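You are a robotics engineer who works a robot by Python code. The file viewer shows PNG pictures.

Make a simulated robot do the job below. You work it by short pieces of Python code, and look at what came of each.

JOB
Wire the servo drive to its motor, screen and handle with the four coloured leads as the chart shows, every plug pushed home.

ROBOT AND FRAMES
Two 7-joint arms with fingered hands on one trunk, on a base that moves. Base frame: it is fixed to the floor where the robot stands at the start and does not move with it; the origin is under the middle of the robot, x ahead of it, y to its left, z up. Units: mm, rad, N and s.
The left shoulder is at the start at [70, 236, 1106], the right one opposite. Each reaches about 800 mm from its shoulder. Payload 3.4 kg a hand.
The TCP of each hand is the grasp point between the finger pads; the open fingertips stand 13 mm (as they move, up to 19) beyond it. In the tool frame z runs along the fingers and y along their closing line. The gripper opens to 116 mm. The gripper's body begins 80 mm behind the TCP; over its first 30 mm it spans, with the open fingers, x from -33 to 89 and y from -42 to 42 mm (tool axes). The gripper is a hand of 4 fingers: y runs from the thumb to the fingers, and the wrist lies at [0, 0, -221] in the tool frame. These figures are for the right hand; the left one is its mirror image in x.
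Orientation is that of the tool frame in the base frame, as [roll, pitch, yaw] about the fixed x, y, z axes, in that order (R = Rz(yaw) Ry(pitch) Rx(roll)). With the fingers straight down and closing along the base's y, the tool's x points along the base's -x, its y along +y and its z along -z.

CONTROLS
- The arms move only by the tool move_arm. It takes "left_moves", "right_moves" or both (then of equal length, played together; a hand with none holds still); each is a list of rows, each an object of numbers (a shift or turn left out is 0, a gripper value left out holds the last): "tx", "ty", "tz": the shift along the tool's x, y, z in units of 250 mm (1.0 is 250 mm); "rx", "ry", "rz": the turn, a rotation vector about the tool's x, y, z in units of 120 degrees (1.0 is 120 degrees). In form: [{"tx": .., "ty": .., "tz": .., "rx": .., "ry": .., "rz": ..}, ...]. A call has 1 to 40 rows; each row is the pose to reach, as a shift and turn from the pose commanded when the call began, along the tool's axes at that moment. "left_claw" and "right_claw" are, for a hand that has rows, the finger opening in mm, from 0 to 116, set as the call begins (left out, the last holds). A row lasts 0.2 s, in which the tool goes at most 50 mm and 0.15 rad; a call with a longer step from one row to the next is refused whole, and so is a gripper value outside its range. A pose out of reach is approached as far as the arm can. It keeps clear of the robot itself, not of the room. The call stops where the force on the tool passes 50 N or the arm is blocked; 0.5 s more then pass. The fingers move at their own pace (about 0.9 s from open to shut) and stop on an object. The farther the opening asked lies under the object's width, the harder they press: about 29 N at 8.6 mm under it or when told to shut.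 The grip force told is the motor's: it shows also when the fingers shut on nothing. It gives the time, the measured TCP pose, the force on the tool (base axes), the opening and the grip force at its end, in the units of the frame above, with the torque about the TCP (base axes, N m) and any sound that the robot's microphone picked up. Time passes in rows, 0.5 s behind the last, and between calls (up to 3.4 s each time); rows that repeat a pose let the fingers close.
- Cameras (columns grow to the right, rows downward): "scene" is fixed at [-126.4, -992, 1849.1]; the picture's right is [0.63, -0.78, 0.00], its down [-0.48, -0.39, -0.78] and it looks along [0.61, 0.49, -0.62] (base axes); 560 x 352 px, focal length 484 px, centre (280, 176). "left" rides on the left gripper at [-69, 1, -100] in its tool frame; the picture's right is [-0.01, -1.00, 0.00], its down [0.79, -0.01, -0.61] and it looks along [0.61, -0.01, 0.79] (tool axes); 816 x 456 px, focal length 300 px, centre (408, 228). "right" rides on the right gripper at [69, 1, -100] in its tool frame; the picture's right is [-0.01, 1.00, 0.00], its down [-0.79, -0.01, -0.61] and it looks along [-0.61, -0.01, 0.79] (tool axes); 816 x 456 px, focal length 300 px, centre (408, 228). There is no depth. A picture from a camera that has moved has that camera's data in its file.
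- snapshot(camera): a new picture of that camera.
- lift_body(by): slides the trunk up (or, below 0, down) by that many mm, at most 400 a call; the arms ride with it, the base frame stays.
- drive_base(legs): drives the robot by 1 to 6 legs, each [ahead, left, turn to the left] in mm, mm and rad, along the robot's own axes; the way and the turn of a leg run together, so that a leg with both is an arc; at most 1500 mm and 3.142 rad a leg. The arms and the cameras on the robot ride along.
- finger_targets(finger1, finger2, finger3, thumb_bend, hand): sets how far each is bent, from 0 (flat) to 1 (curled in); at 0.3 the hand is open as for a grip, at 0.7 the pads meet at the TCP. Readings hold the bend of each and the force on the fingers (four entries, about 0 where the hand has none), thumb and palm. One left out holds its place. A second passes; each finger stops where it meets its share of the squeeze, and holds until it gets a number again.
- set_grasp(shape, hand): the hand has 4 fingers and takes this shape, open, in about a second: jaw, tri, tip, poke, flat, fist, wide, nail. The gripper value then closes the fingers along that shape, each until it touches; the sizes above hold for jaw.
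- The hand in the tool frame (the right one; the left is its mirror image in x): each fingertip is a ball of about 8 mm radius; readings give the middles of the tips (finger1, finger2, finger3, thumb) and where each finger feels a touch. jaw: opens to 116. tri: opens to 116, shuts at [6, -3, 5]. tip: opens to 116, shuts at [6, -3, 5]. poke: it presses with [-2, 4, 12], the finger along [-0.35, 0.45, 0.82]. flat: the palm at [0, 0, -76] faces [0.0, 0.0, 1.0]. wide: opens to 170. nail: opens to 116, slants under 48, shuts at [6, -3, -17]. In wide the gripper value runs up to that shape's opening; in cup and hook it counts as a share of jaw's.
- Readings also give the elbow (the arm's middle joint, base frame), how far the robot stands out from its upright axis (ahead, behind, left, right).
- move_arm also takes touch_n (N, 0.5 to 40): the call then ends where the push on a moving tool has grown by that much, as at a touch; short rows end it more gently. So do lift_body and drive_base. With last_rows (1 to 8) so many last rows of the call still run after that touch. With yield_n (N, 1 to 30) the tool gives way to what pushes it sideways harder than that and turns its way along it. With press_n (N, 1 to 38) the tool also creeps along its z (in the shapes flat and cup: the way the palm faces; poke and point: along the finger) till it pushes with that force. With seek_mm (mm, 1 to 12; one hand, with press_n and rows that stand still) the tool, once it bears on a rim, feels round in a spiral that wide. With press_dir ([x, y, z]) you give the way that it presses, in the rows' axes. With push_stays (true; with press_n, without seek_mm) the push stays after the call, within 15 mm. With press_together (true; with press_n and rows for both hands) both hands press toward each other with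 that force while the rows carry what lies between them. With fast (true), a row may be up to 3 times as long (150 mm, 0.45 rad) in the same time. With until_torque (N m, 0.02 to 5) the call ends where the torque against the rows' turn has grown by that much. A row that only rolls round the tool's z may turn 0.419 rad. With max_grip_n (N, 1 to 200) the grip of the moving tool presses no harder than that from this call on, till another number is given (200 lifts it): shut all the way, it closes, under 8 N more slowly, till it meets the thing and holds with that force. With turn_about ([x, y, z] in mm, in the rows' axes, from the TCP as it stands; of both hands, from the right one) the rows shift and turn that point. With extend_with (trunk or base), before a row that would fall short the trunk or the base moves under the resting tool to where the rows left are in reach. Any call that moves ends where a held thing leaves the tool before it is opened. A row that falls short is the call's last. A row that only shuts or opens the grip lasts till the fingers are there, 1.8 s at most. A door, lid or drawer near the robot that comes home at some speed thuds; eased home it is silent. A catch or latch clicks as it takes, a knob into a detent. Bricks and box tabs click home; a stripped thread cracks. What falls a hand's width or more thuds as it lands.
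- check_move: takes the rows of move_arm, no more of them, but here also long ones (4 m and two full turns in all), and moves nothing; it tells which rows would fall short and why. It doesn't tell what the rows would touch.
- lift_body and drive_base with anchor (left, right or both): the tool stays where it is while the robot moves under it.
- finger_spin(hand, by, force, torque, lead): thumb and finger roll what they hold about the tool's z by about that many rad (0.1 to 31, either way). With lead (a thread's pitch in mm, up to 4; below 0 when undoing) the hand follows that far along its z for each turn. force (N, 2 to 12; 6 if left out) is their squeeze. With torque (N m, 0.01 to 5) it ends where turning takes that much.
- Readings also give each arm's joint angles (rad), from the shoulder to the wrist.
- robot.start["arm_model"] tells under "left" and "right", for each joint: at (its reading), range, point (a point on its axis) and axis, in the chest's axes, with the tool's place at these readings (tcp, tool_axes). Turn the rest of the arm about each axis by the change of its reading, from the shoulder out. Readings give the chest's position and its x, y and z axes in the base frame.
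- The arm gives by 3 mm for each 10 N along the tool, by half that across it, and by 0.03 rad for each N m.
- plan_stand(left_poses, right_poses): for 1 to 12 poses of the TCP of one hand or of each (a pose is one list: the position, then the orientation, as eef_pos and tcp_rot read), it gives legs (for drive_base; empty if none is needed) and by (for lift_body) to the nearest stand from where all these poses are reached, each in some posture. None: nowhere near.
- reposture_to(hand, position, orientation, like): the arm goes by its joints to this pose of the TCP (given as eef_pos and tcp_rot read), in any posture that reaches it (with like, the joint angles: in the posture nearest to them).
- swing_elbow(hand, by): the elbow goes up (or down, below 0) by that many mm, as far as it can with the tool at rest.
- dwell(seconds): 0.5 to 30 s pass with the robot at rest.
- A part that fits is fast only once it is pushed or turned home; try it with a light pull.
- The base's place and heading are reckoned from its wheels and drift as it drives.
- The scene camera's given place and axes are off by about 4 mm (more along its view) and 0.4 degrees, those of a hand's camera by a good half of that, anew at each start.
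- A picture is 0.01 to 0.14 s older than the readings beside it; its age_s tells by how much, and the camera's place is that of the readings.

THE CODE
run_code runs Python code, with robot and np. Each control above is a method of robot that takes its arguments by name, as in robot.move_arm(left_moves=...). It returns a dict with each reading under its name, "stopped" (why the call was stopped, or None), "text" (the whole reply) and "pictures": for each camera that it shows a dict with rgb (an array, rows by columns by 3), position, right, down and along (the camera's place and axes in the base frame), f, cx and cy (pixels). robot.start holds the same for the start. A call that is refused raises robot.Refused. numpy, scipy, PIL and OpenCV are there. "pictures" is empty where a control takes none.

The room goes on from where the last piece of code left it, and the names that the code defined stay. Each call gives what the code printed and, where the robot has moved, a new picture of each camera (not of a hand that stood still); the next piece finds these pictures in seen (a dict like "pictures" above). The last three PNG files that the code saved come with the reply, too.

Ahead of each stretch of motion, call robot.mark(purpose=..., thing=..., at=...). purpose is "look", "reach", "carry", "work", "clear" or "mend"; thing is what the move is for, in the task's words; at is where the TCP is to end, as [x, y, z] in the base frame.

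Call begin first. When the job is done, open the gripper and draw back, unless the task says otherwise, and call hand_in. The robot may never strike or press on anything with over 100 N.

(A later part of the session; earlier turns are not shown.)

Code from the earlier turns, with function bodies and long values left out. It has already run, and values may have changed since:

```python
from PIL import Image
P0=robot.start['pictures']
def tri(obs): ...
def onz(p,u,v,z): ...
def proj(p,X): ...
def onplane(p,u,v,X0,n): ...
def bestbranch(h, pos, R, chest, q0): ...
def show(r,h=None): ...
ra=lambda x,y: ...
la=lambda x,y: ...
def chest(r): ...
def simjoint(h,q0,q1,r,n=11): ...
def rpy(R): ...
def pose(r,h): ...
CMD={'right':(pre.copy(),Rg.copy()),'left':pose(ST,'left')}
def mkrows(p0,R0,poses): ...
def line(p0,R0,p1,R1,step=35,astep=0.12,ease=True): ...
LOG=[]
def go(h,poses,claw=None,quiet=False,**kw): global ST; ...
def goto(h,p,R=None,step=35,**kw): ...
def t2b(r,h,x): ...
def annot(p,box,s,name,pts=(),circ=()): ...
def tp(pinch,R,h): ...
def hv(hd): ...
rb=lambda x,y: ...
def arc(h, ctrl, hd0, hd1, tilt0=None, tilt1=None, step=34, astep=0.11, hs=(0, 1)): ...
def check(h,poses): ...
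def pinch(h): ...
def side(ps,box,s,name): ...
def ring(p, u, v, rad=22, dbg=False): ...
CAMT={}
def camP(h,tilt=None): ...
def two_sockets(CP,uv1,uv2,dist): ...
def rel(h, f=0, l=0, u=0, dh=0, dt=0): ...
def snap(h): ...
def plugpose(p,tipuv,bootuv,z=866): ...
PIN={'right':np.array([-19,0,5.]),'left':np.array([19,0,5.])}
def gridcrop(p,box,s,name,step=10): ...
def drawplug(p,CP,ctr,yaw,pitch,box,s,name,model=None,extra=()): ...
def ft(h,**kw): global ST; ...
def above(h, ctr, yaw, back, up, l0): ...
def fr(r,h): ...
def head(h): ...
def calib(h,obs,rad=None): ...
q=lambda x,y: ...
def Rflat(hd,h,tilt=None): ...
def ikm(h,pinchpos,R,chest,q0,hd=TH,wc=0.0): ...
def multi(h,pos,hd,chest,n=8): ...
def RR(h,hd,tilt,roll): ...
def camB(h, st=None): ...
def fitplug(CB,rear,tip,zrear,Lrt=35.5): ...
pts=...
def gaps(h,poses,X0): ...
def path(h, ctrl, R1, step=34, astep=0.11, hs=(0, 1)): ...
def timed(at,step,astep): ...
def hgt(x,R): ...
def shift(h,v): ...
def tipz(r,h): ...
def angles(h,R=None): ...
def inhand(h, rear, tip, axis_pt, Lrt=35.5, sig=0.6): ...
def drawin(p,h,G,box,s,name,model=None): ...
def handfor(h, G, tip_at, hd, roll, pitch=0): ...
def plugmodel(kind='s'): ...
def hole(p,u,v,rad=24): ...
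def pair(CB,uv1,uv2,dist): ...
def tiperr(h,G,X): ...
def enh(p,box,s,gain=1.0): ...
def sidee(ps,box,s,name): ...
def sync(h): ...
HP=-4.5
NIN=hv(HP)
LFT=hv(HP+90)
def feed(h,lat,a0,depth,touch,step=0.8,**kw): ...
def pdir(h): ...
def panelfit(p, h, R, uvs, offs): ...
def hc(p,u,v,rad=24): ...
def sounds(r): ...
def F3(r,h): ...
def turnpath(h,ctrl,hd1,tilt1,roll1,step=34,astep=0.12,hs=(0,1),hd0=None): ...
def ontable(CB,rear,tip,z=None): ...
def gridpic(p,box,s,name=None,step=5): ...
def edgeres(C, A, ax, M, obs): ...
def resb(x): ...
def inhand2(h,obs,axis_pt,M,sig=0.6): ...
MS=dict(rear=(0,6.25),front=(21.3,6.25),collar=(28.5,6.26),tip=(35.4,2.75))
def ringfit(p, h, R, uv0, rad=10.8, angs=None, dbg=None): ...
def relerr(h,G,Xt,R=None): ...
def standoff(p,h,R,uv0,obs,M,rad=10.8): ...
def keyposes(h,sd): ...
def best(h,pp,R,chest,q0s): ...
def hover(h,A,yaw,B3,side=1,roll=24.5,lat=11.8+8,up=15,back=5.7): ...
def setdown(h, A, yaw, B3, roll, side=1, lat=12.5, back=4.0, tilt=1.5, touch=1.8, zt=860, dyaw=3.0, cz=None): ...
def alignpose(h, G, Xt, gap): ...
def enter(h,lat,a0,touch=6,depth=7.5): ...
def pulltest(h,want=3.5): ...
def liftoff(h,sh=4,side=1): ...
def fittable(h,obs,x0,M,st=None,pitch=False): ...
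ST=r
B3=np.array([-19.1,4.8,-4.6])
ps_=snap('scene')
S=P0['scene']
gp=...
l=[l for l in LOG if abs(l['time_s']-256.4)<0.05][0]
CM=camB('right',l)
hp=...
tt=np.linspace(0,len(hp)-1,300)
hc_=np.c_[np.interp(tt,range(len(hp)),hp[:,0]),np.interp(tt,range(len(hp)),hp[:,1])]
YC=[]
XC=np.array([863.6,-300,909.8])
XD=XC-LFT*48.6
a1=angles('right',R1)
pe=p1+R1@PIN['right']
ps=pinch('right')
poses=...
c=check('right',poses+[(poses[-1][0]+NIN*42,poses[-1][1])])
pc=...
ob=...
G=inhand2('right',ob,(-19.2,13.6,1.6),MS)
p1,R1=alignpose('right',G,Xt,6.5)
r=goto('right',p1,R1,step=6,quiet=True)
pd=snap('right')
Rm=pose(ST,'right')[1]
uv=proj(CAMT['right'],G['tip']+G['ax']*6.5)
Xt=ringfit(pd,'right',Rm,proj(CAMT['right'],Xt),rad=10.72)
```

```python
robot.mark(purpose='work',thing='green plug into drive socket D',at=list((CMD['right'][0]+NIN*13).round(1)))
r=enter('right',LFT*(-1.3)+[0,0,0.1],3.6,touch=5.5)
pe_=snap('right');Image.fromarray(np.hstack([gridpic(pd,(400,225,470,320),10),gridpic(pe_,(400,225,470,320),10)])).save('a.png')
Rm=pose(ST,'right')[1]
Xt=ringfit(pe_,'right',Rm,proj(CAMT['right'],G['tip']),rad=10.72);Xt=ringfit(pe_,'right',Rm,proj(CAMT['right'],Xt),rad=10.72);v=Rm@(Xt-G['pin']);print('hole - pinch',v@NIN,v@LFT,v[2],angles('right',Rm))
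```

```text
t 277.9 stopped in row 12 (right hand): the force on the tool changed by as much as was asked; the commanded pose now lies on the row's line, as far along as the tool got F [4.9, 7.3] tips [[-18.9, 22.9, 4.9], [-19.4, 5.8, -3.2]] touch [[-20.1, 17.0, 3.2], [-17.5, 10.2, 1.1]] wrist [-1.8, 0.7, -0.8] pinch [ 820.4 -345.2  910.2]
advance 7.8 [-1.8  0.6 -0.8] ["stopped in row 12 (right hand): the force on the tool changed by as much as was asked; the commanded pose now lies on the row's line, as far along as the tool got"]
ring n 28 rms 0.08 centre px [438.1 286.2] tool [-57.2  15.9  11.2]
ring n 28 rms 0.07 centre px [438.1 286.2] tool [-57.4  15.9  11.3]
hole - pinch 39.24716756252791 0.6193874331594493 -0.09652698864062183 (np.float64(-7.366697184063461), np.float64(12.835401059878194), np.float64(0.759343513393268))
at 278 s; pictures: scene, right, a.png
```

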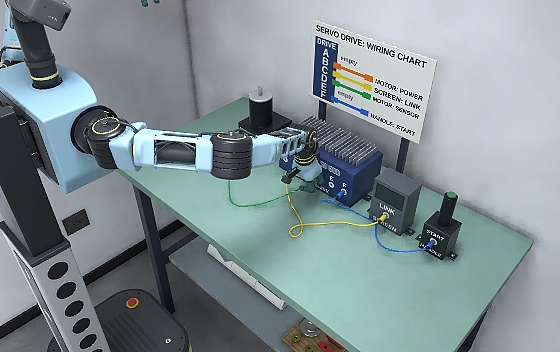

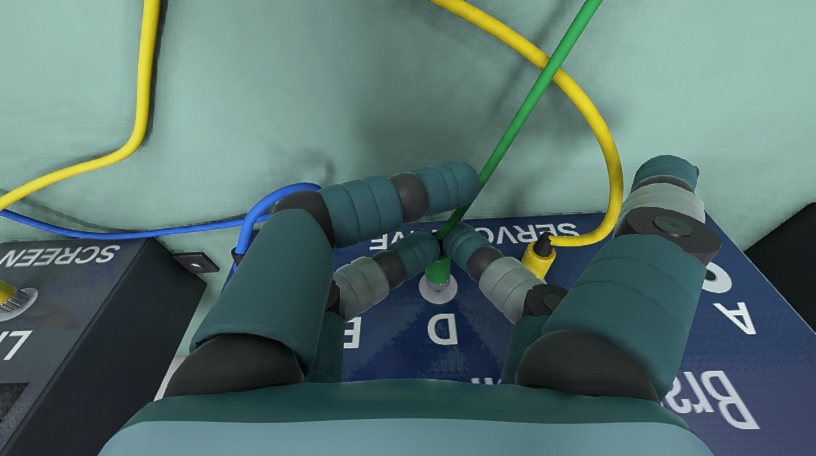

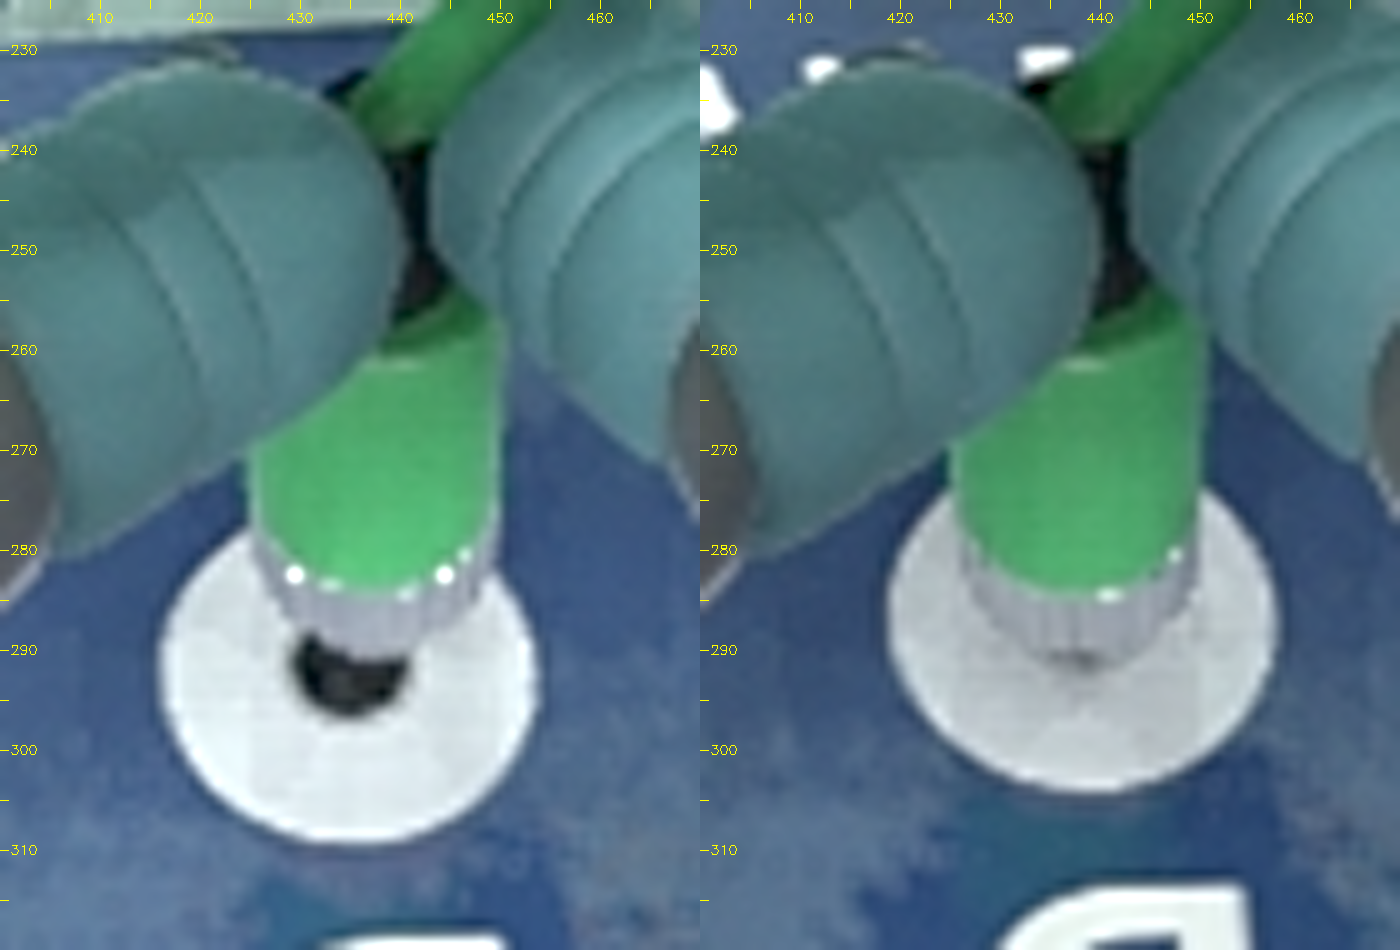

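```python
r=feed('right',LFT*0.6+np.array([0,0,0.2]),0,22,16.5,step=1.0);print(F3(r,'right'),sounds(r))
pg=snap('right');ph=pg
if any('snap' in s for s in sounds(r)):
    r=pulltest('right',want=2.5);ph=snap('right')
Image.fromarray(np.hstack([gridpic(pg,(400,225,470,320),10),gridpic(ph,(400,225,470,320),10)])).save('a.png')
```

```text
t 281.6 stopped in row 16 (right hand): the force on the tool changed by as much as was asked; the commanded pose now lies on the row's line, as far along as the tool got F [8.3, 9.1] tips [[-18.9, 22.9, 4.9], [-18.2, 4.7, -2.0]] touch [[-21.6, 17.2, 3.3], [-18.9, 8.9, 2.2]] wrist [-8.8, 1.2, 1.9] pinch [ 827.  -345.2  910.2]
advance 6.6 of 22.0 ['heard: snap']
[-8.9  0.5  1.9] ['heard: snap', "stopped in row 16 (right hand): the force on the tool changed by as much as was asked; the commanded pose now lies on the row's line, as far along as the tool got"]
t 282.8 None F [5.3, 6.7] tips [[-19.7, 20.2, 3.7], [-18.2, 4.7, -2.0]] touch [[-19.3, 16.0, 4.9], [-17.9, 8.8, 1.7]] wrist [3.2, 0.3, 1.7] pinch [ 825.6 -344.3  911. ]
[3.2 0.6 1.7] moved -1.5 []
at 283 s; pictures: scene, right, a.png
```

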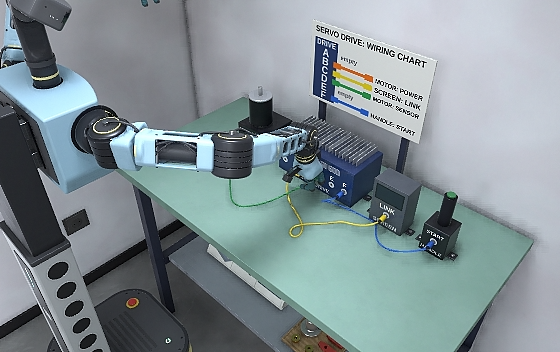

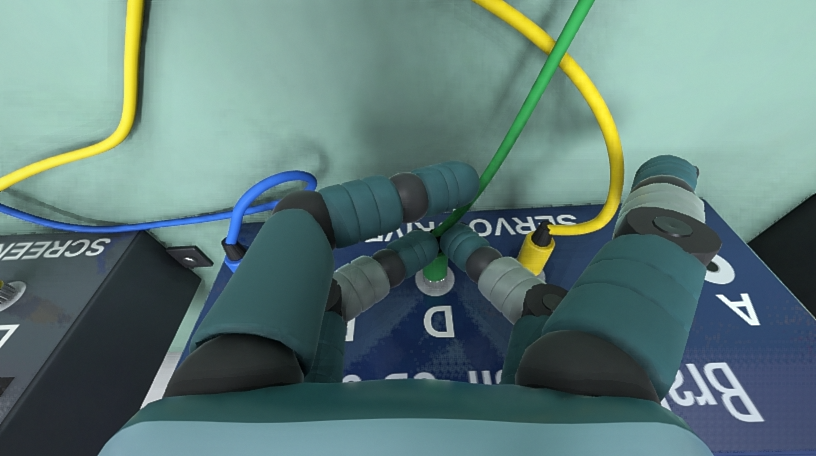

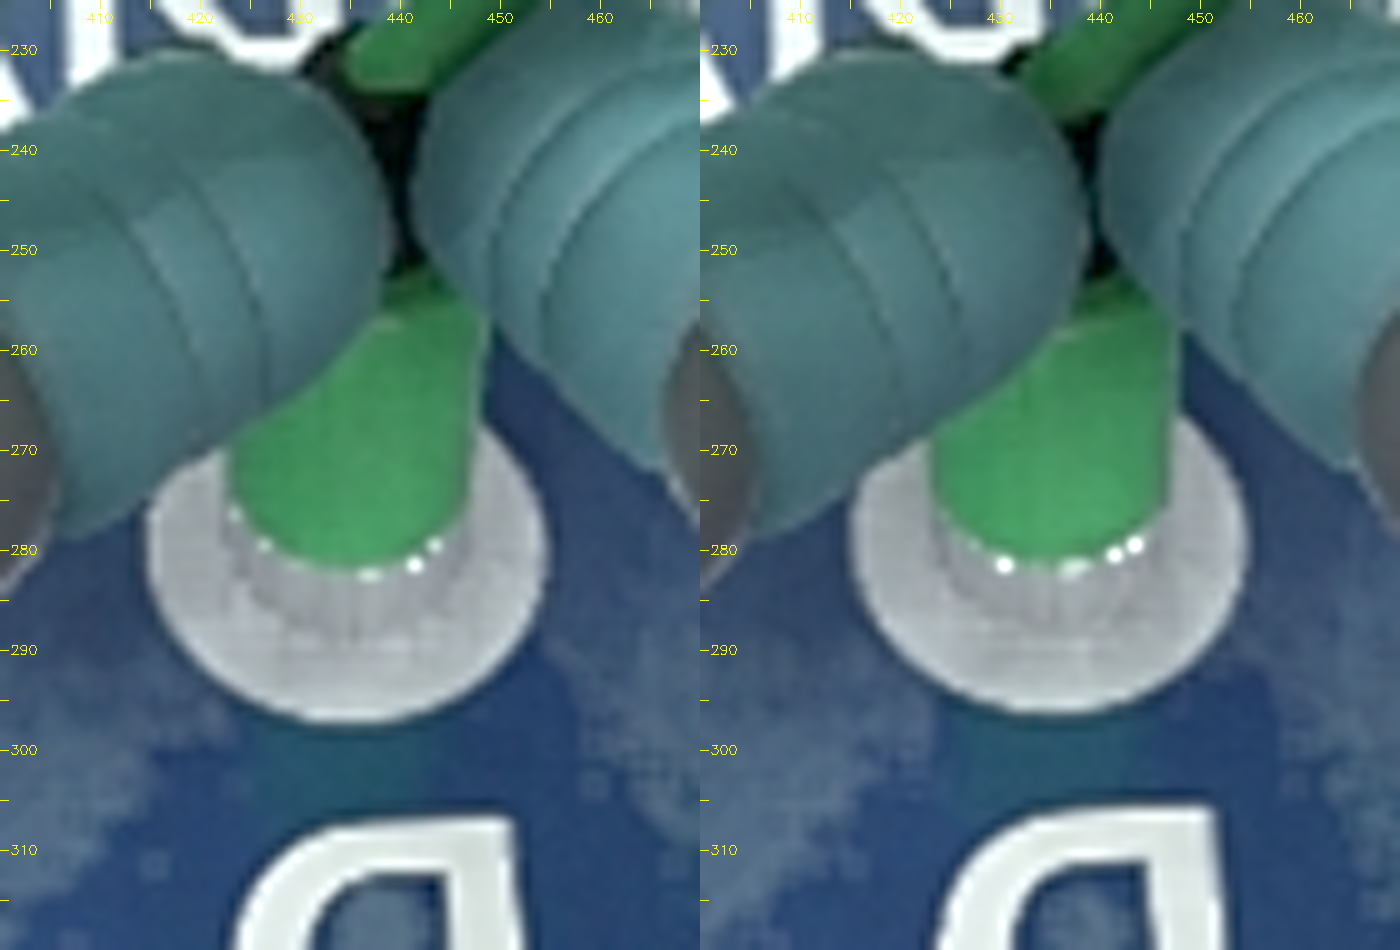

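```python
robot.mark(purpose='clear',thing='green plug in drive socket D',at=[805,-350,950])
r=ft('right',finger2=0.5);sync('right')
PIN['right']=np.array([-19.3,9.0,2.0])
pl=snap('left');Image.fromarray(pl['rgb'][:200,300:816]).save('l.png')
pe=np.array([750,-150,975.])
poses=liftoff('right',5)
save=CMD['right'];CMD['right']=poses[-1];p_=pinch('right')
poses+=turnpath('right',[p_+[-20,0,45],np.array([770,-270,980]),pe],-40,1.5,12,hs=(0.25,1))
CMD['right']=save
c=check('right',poses);print(gaps('right',poses,XD))
robot.mark(purpose='reach',thing='green lead, second plug',at=list(poses[-1][0].round(1)))
r=go('right',poses,quiet=True);fr(r,'right');print(sounds(r),r['right_bend'])
pa=snap('right')
```

```text
t 283.9 bend [0.05, 0.5, 0.77, 0.9] F [0.1, 0.7] tips [[-19.0, 37.3, 4.0], [-18.6, 5.3, -1.7]] touch [None, [-18.8, 11.0, 2.5]] wrist [-0.3, -0.3, 1.1] None
14 every row is in reach
right fingertips at the last pose, as now bent (base frame): [[769.0, -68.0, 998.0], [768.0, -128.0, 977.0], [747.0, -154.0, 975.0], [723.0, -123.0, 987.0]]
[27, 27, 27, 29, 38, 48, 55, 62, 68, 74, 79, 84, 88, 91]
t 287.3 None F [0.1, 0.1] tips [[-19.4, 37.0, 3.8], [-18.6, 5.3, -1.7]] touch [0, 0] wrist [-0.1, -0.1, -1.1] pinch [ 749.1 -148.6  974.8]
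[] [0.05, 0.5, 0.77, 0.9]
at 287 s; pictures: scene, right, l.png
```

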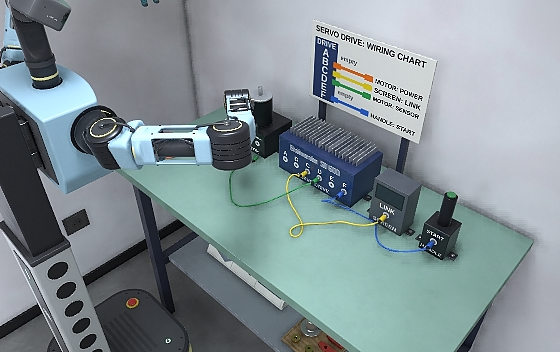

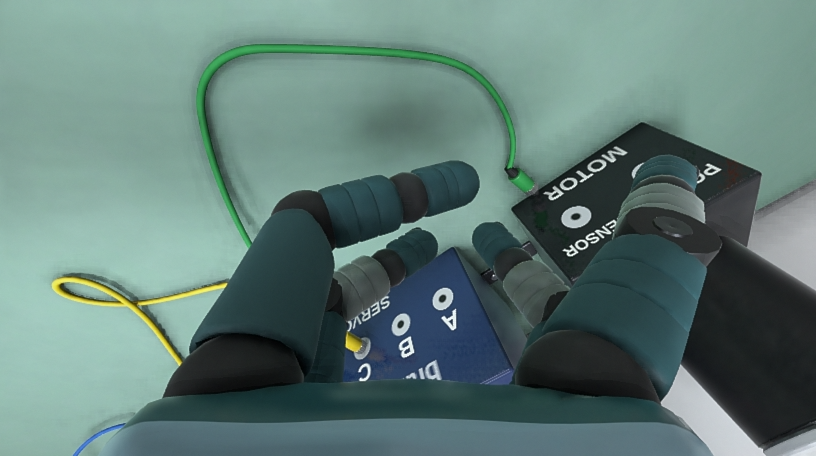

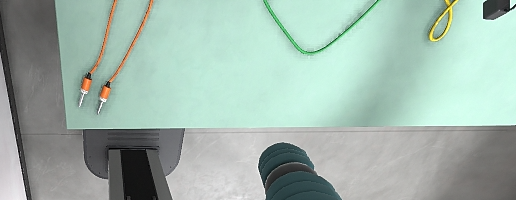

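```python
gridpic(pa,(490,145,560,215),13,'a.png')
```

```text
at 287 s; pictures: a.png
```

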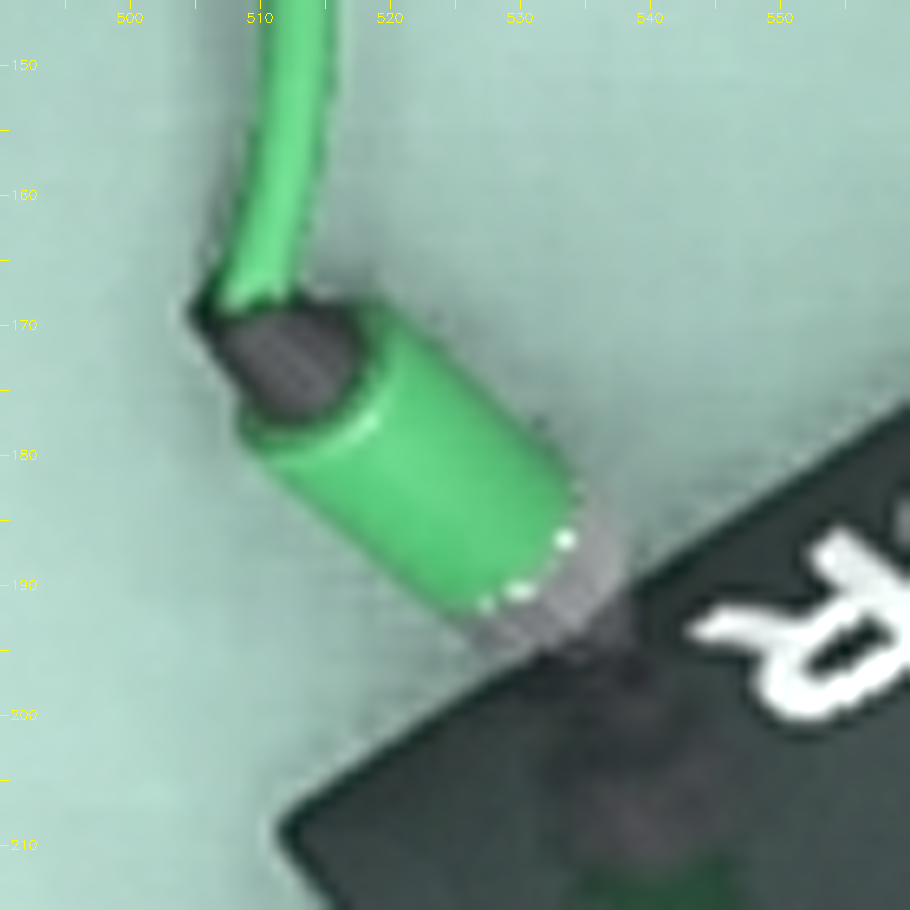

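```python
CB=camB('right',ST)
A,yw=ontable(CB,(514.3,173.8),(535.8,193.0))
print('motor foot',onz(CB,511.3,208.7,860),onz(CB,643,123,860),'drive corner',onz(CB,453,248,860),'sensor',onz(CB,*hc(pa,576,217,20),910))
print('top corner',onplane(CB,762,173,onz(CB,511.3,208.7,860),NIN))
XM=onz(CB,511.3,208.7,860)
print('rear to panel',(XM-A)@NIN)
for dy in (0,3):
    p2,R2=hover('right',A,yw+dy,B3,up=0,lat=12.5,back=4);print({k:(round((XM-(p2+R2@np.array(x)))@NIN-rad),round((p2+R2@np.array(x))[2])) for k,(x,rad) in pts.items()})
print(ikm('right',p2+R2@PIN['right'],R2,ST['chest position'],np.array(ST['right_joint angles']))[:3])
```

```text
rear [843.2 -89.7 866.4] yaw 9.2 len 35.2
motor foot [ 881.99897694 -109.34655161  860.        ] [893.63310554  19.8343747  860.        ] drive corner [ 877.51470861 -177.7575581   860.        ] sensor [881.07059309 -75.16532347 910.        ]
top corner [892.14683858  19.59425608 953.12181799]
rear to panel 40.26406290381737
{'tip2': (42, 874), 'tip3': (33, 868), 'pip3': (17, 877), 'pip2': (35, 925), 'palm_a': (30, 952), 'palm_b': (12, 918), 'palm_c': (27, 991), 'f1tip': (88, 904), 'f1pip': (76, 942), 'thpip': (54, 878), 'wrist': (5, 1007), 'cam': (131, 915)}
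{'tip2': (43, 874), 'tip3': (33, 868), 'pip3': (14, 877), 'pip2': (36, 925), 'palm_a': (30, 952), 'palm_b': (8, 918), 'palm_c': (26, 991), 'f1tip': (90, 904), 'f1pip': (77, 942), 'thpip': (51, 878), 'wrist': (1, 1007), 'cam': (125, 915)}
(array([ 1.1795323 ,  0.56209036, -1.41922321,  0.97507982,  1.77055234,
       -1.28551748, -1.56439285]), np.float64(0.03757206898266667), 0.721612522008811)
at 287 s; pictures: none, as the robot has not moved
```

```python
ptsR=dict(pts);pts={k:((x[0],-x[1],x[2]),rad) for k,(x,rad) in ptsR.items()}
B2=np.array([-19.1,-4.8,-4.6]);PIN['right']=np.array([-19.3,-9.0,2.0])
p2,R2=hover('right',A,yw-3,B2,side=-1,up=0,lat=12.5,back=4);print({k:(round((XM-(p2+R2@np.array(x)))@NIN-rad),round((p2+R2@np.array(x))[2])) for k,(x,rad) in pts.items()})
print(ikm('right',p2+R2@PIN['right'],R2,ST['chest position'],np.array(ST['right_joint angles']))[:3])
p1,R1=hover('right',A,yw-3,B2,side=-1,up=13,lat=20,back=4);pe=p1+R1@PIN['right'];ps=pinch('right')
poses=turnpath('right',[ps+[10,50,-5],pe+[-25,0,60],pe],yw-3,1.5,-24.5,hs=(0,0.8),step=16,astep=0.09)
c=check('right',poses+[(p2,R2)]);print(gaps('right',poses,XM))
print([round(min((p+R@np.array(x))[2]-rad-860 for x,rad in pts.values())) for p,R in poses])
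```

```text
{'tip2': (32, 874), 'tip3': (39, 868), 'pip3': (43, 877), 'pip2': (28, 925), 'palm_a': (34, 952), 'palm_b': (49, 918), 'palm_c': (39, 991), 'f1tip': (62, 904), 'f1pip': (63, 942), 'thpip': (81, 878), 'wrist': (40, 1007), 'cam': (168, 915)}
(array([ 1.35475373,  0.22475699, -1.79697203,  1.12927503,  1.16400826,
       -1.51885242, -0.76674088]), np.float64(0.007848218736969219), 0.48827757581228504)
18 every row is in reach
right fingertips at the last pose, as now bent (base frame): [[790.0, 2.0, 830.0], [834.0, -44.0, 841.0], [837.0, -71.0, 859.0], [797.0, -61.0, 863.0]]
[105, 104, 102, 100, 96, 92, 88, 81, 75, 70, 65, 59, 51, 44, 38, 33, 29]
[94, 94, 94, 93, 91, 89, 86, 83, 78, 73, 66, 57, 49, 40, 30, 21, 13]
at 287 s; pictures: scene
```

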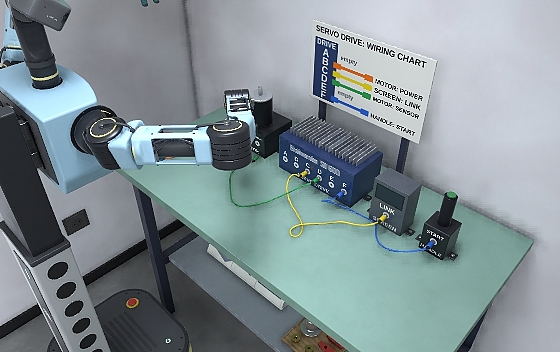

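```python
robot.mark(purpose='reach',thing='green lead, second plug',at=list(p1.round(1)))
r=ft('right',finger1=0.9,finger2=0.785,finger3=0.5,thumb_bend=0.05)
if r['right_bend'][0]<0.85:
    r=go('right',poses[:10],quiet=True);rest=poses[10:];print(r['time_s'],r['right_bend'],r['right_fingertips'],sounds(r))
else: rest=poses
print(r['right_fingertips'])
```

```text
t 288.6 bend [0.5, 0.78, 0.52, 0.11] F [0.1, 0.0] tips [[-18.9, -4.5, -3.7], [-19.2, -33.7, 4.6]] touch [0, 0] wrist [-0.3, -0.4, 0.2] None
291.9 [0.9, 0.78, 0.5, 0.0] [[18.4, -17.0, -23.6], [-19.2, -6.0, -5.4], [-18.9, -37.0, 5.5], [19.3, -87.4, -7.8]] []
[[18.4, -17.0, -23.6], [-19.2, -6.0, -5.4], [-18.9, -37.0, 5.5], [19.3, -87.4, -7.8]]
at 292 s; pictures: scene, right
```

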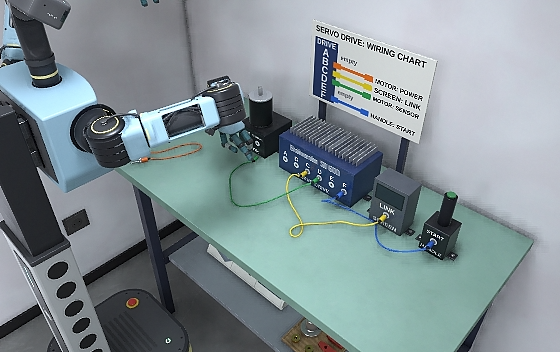

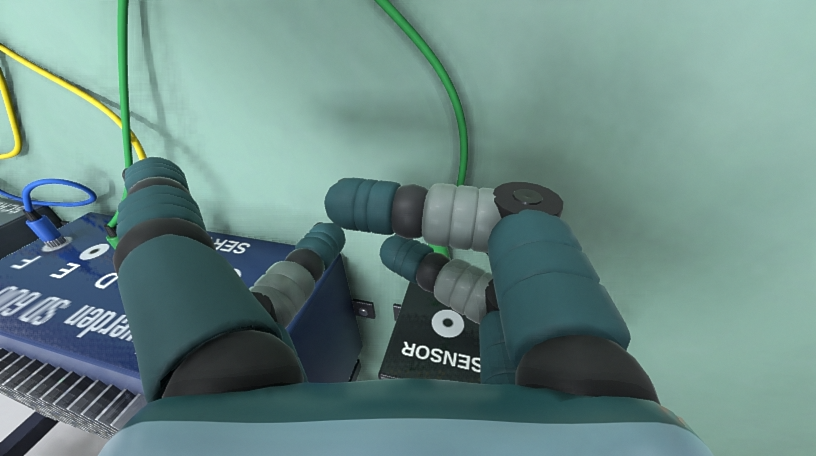

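```python
r=ft('right',finger1=0.855);print(r['right_fingertips'])
r=go('right',rest,quiet=True);fr(r,'right');print(sounds(r),tipz(r,'right'),r['right_fingertips'])
pa=snap('right');gridpic(pa,(320,195,430,315),8,'a.png')
```

```text
t 292.8 bend [0.85, 0.78, 0.5, 0.0] F [0.0, 0.0] tips [[-19.2, -6.0, -5.4], [-18.9, -37.0, 5.5]] touch [0, 0] wrist [-1.1, -0.3, 0.1] None
[[18.7, -12.3, -16.2], [-19.2, -6.0, -5.4], [-18.9, -37.0, 5.5], [19.3, -87.4, -7.8]]
t 294.8 None F [0.1, 0.0] tips [[-19.2, -6.0, -5.4], [-18.9, -37.0, 5.5]] touch [0, 0] wrist [0.0, 0.2, -0.3] pinch [838.  -78.1 874.5]
[] [np.float64(19.9), np.float64(23.0)] [[18.7, -12.3, -16.2], [-19.2, -6.0, -5.4], [-18.9, -37.0, 5.5], [19.3, -87.4, -7.8]]
at 295 s; pictures: scene, right, a.png
```

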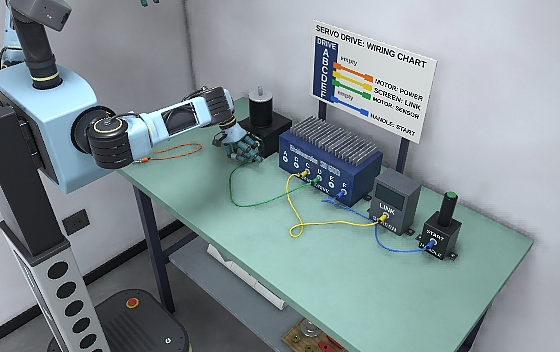

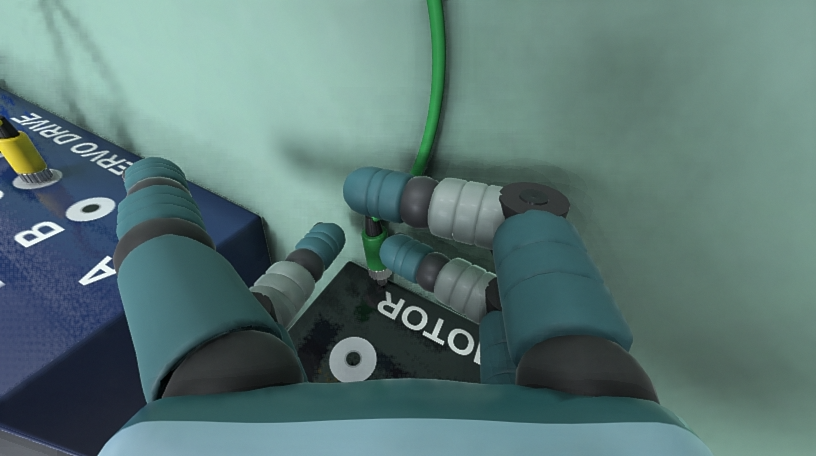

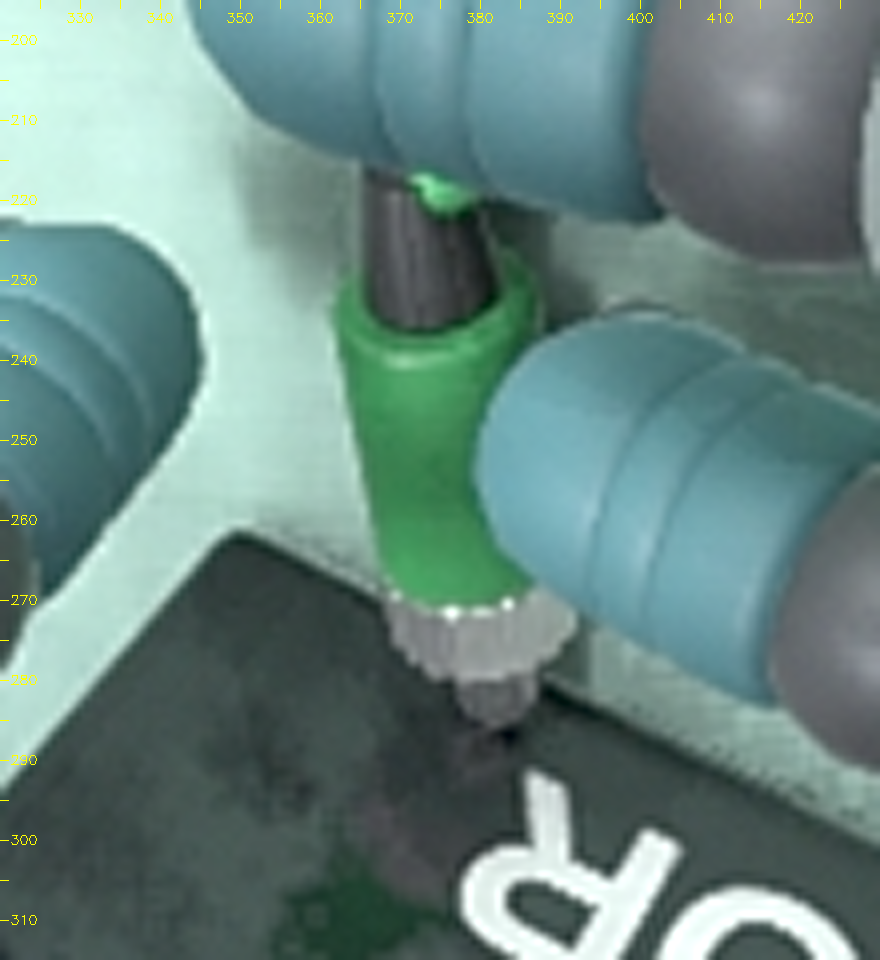

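```python
A1,y1=ontable(camB('right'),(374.7,232),(381.8,281.3));A2,y2=ontable(camB('right',ST),(374.7,232),(381.8,281.3))
A=(A1+A2)/2;yw=(y1+y2)/2;B2=np.array([-19.1,-4.9,-4.7])
r=setdown('right',A,yw,B2,25.3,side=-1,back=3.7,lat=12.3,touch=1.5)
pa=snap('right');gridpic(pa,(320,195,430,315),8,'a.png')
```

```text
rear [844.2 -89.9 866.4] yaw 8.4 len 36.5
rear [841.8 -90.1 866.4] yaw 8.7 len 35.6
t 297.2 stopped in row 9 (right hand): the force on the tool changed by as much as was asked; the commanded pose now lies on the row's line, as far along as the tool got F [3.4, 0.0] tips [[-19.2, -6.0, -5.4], [-18.9, -37.0, 5.5]] touch [[-17.4, -1.3, 2.0], None] wrist [-0.4, 0.2, 4.3] pinch [837.1 -85.7 864.3]
n 3 [0.0, 3.4, 0.0, 0.0, 0.0, 0.0] [np.float64(9.7), np.float64(13.2)]
at 297 s; pictures: scene, right, a.png
```

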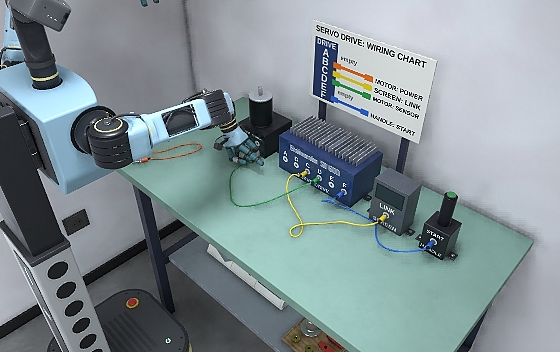

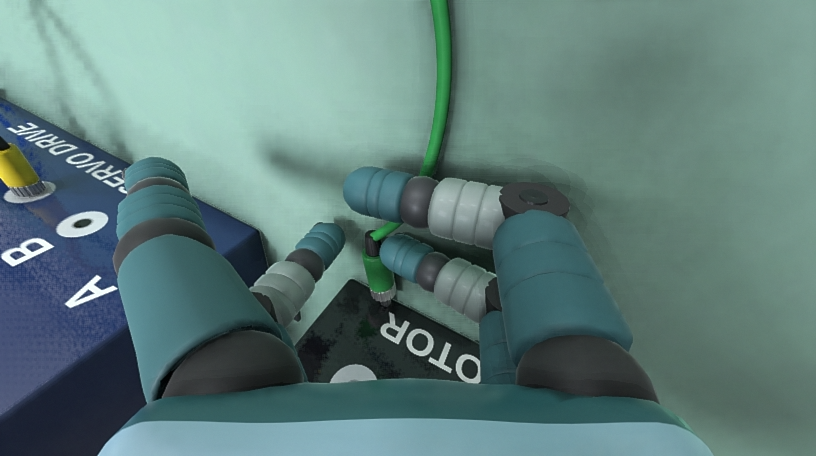

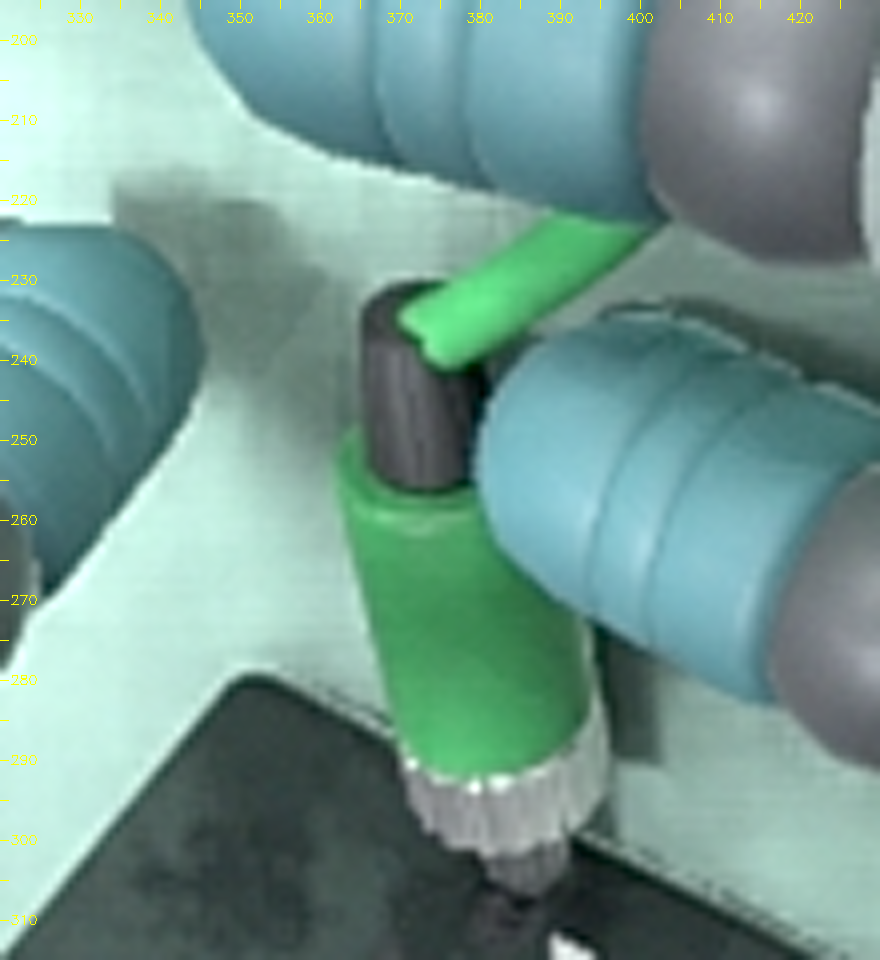

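```python
r=ft('right',finger3=0.78)
pb=snap('right');Image.fromarray(np.hstack([gridpic(pa,(340,215,420,315),8),gridpic(pb,(340,215,420,315),8)])).save('a.png')
```

```text
t 298.5 bend [0.85, 0.78, 0.61, 0.0] F [8.9, 7.2] tips [[-18.9, -3.2, -4.3], [-18.8, -22.3, 4.4]] touch [[-20.2, -6.5, 0.3], [-18.7, -16.2, 1.9]] wrist [-0.2, -1.3, 3.8] None
at 299 s; pictures: scene, a.png
```

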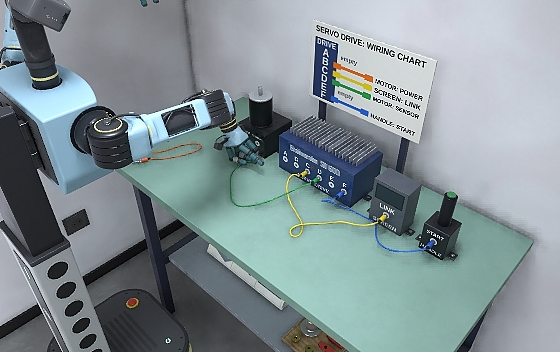

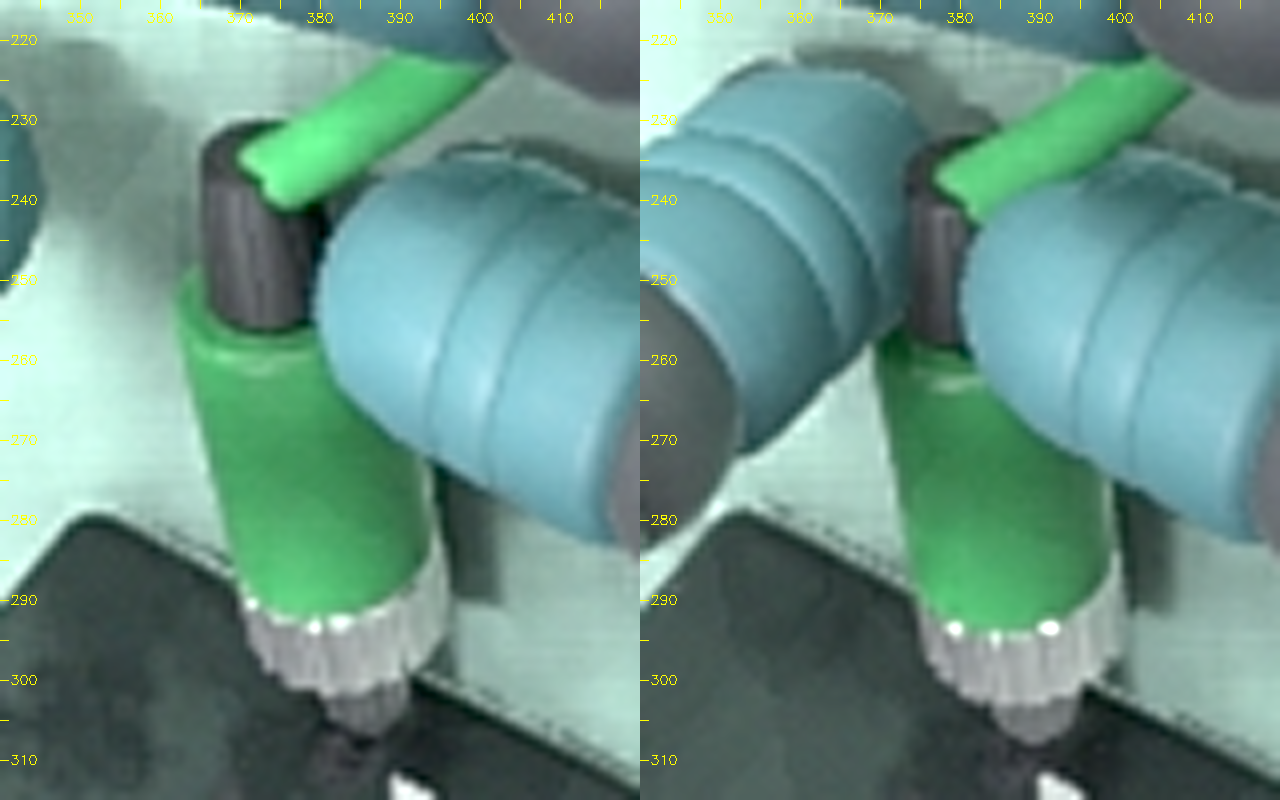

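```python
robot.mark(purpose='carry',thing='green lead, second plug',at=[800,-62,910])
r=go('right',[shift('right',np.array([0,0,d])-NIN*b) for d,b in ((1.8,0.7),(4.5,2.5),(8.5,5.5),(13.5,9.5),(19,14))],quiet=True);fr(r,'right');print(sounds(r))
pc=snap('right');Image.fromarray(np.hstack([gridpic(pb,(340,215,420,315),8),gridpic(pc,(340,215,420,315),8)])).save('a.png')
```

```text
t 300.1 None F [4.6, 5.7] tips [[-19.9, -1.1, -4.2], [-18.2, -20.4, 2.7]] touch [[-20.5, -5.3, -0.3], [-18.3, -13.6, 2.5]] wrist [-0.9, 0.6, 0.1] pinch [824.4 -84.5 880. ]
[]
at 300 s; pictures: scene, right, a.png
```

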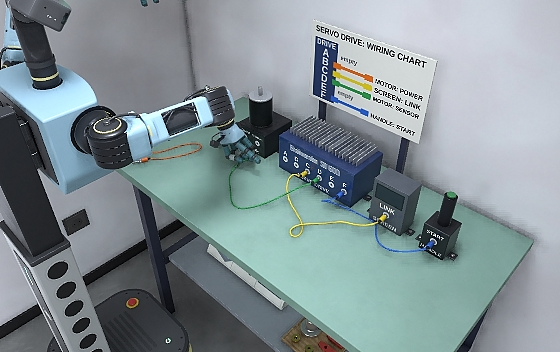

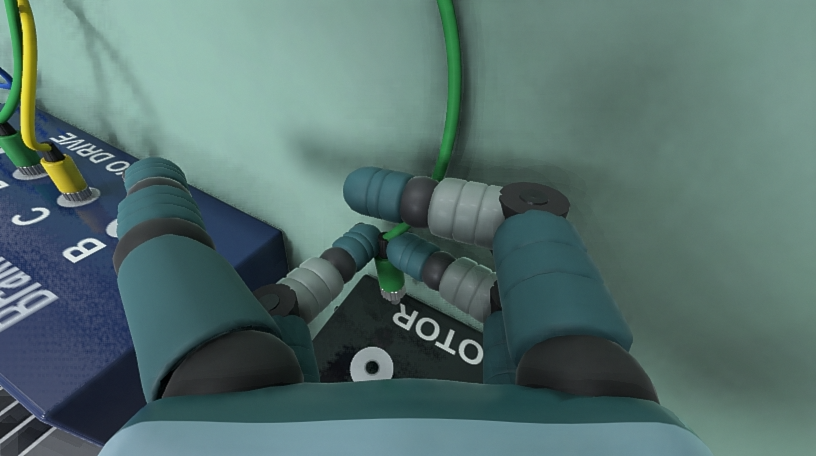

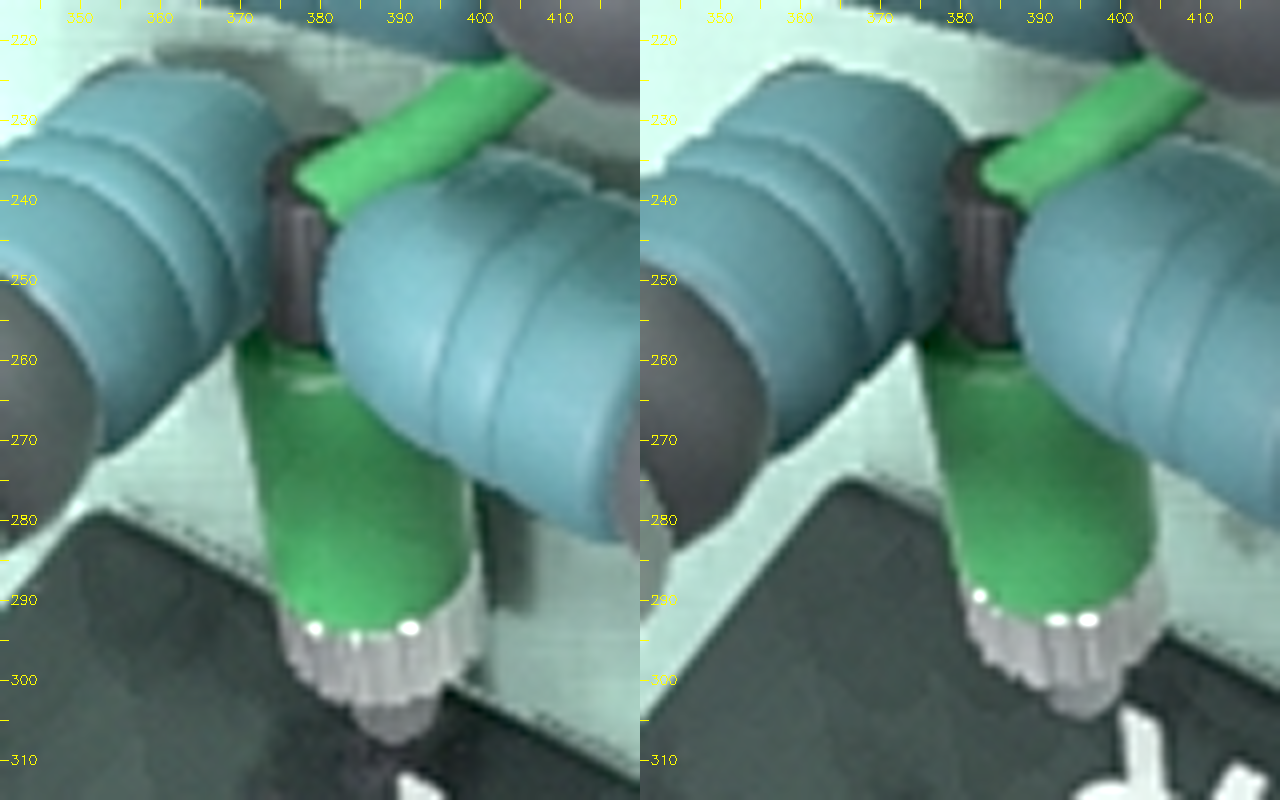

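```python
ob={k:np.array(v) for k,v in dict(rear=[(378,260.5),(382,262),(387,262)],front=[(380,286),(383,289.7),(390,292.5),(396,292),(402,288)],collar=[(381.3,295),(385.5,299.5),(401,299),(405,295)],tip=[(395,305),(390.7,302),(399.7,301.5)],side=[(374.5,260),(377,273),(379,283),(404,274),(405,282)],boot=[(378.5,236),(382,232.7),(387,231.7)]).items()}
G=inhand2('right',ob,(-19.1,-10.2,0.3),MS);PIN['right']=G['pin'].copy()
Rm=pose(ST,'right')[1]
XS=onz(camB('right',ST),*hc(pc,372,366,26),909.7);print(XS)
p1,R1=handfor('right',G,XS-NIN*13,HP,0)
a1=angles('right',R1);print(a1,p1)
pe=p1+R1@PIN['right'];ps=pinch('right')
poses=turnpath('right',[ps+[-2,3,15],pe-NIN*8,pe],a1[0],a1[1],a1[2],hs=(0.0,0.9),step=10,astep=0.08)
c=check('right',poses+[(poses[-1][0]+NIN*35,poses[-1][1])]);print(gaps('right',poses,XS),[round((XS-p-R@G['tip'])@NIN) for p,R in poses])
print([round(min((p+R@np.array(x))[2]-rad-860 for x,rad in pts.values())) for p,R in poses])
if 'every row' in c['text']:
    robot.mark(purpose='carry',thing='green lead, second plug',at=list(poses[-1][0].round(1)))
    r=go('right',poses,quiet=True);fr(r,'right');print(sounds(r))
    pd=snap('right');gridpic(pd,(355,220,435,340),9,'a.png')
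```

```text
shoulder ahead 2.5 dy 3.4 dz 2.9 pinch [-19.1 -10.   -0.2] tip [-56.9  -7.8   1.8] max res 0.27
[880.00038216 -75.53829918 909.7       ]
(np.float64(-7.883963593827369), np.float64(2.8964512237502498), np.float64(0.08557717871532829)) [811.73791677 -59.03435118 908.5966959 ]
10 every row is in reach
right fingertips at the last pose, as now bent (base frame): [[826.0, -72.0, 922.0], [866.0, -66.0, 912.0], [864.0, -84.0, 905.0], [816.0, -146.0, 913.0]]
[40, 41, 42, 43, 42, 41, 39, 38, 35] [20, 20, 20, 20, 20, 19, 17, 16, 13]
[23, 27, 32, 35, 36, 37, 37, 37, 37]
t 302.2 None F [4.6, 5.8] tips [[-19.3, -1.6, -3.4], [-19.6, -18.9, 3.6]] touch [[-20.2, -5.8, -0.6], [-19.1, -13.6, 1.9]] wrist [-0.4, 0.8, 0.1] pinch [830.9 -72.  906.9]
[]
at 302 s; pictures: scene, right, a.png
```

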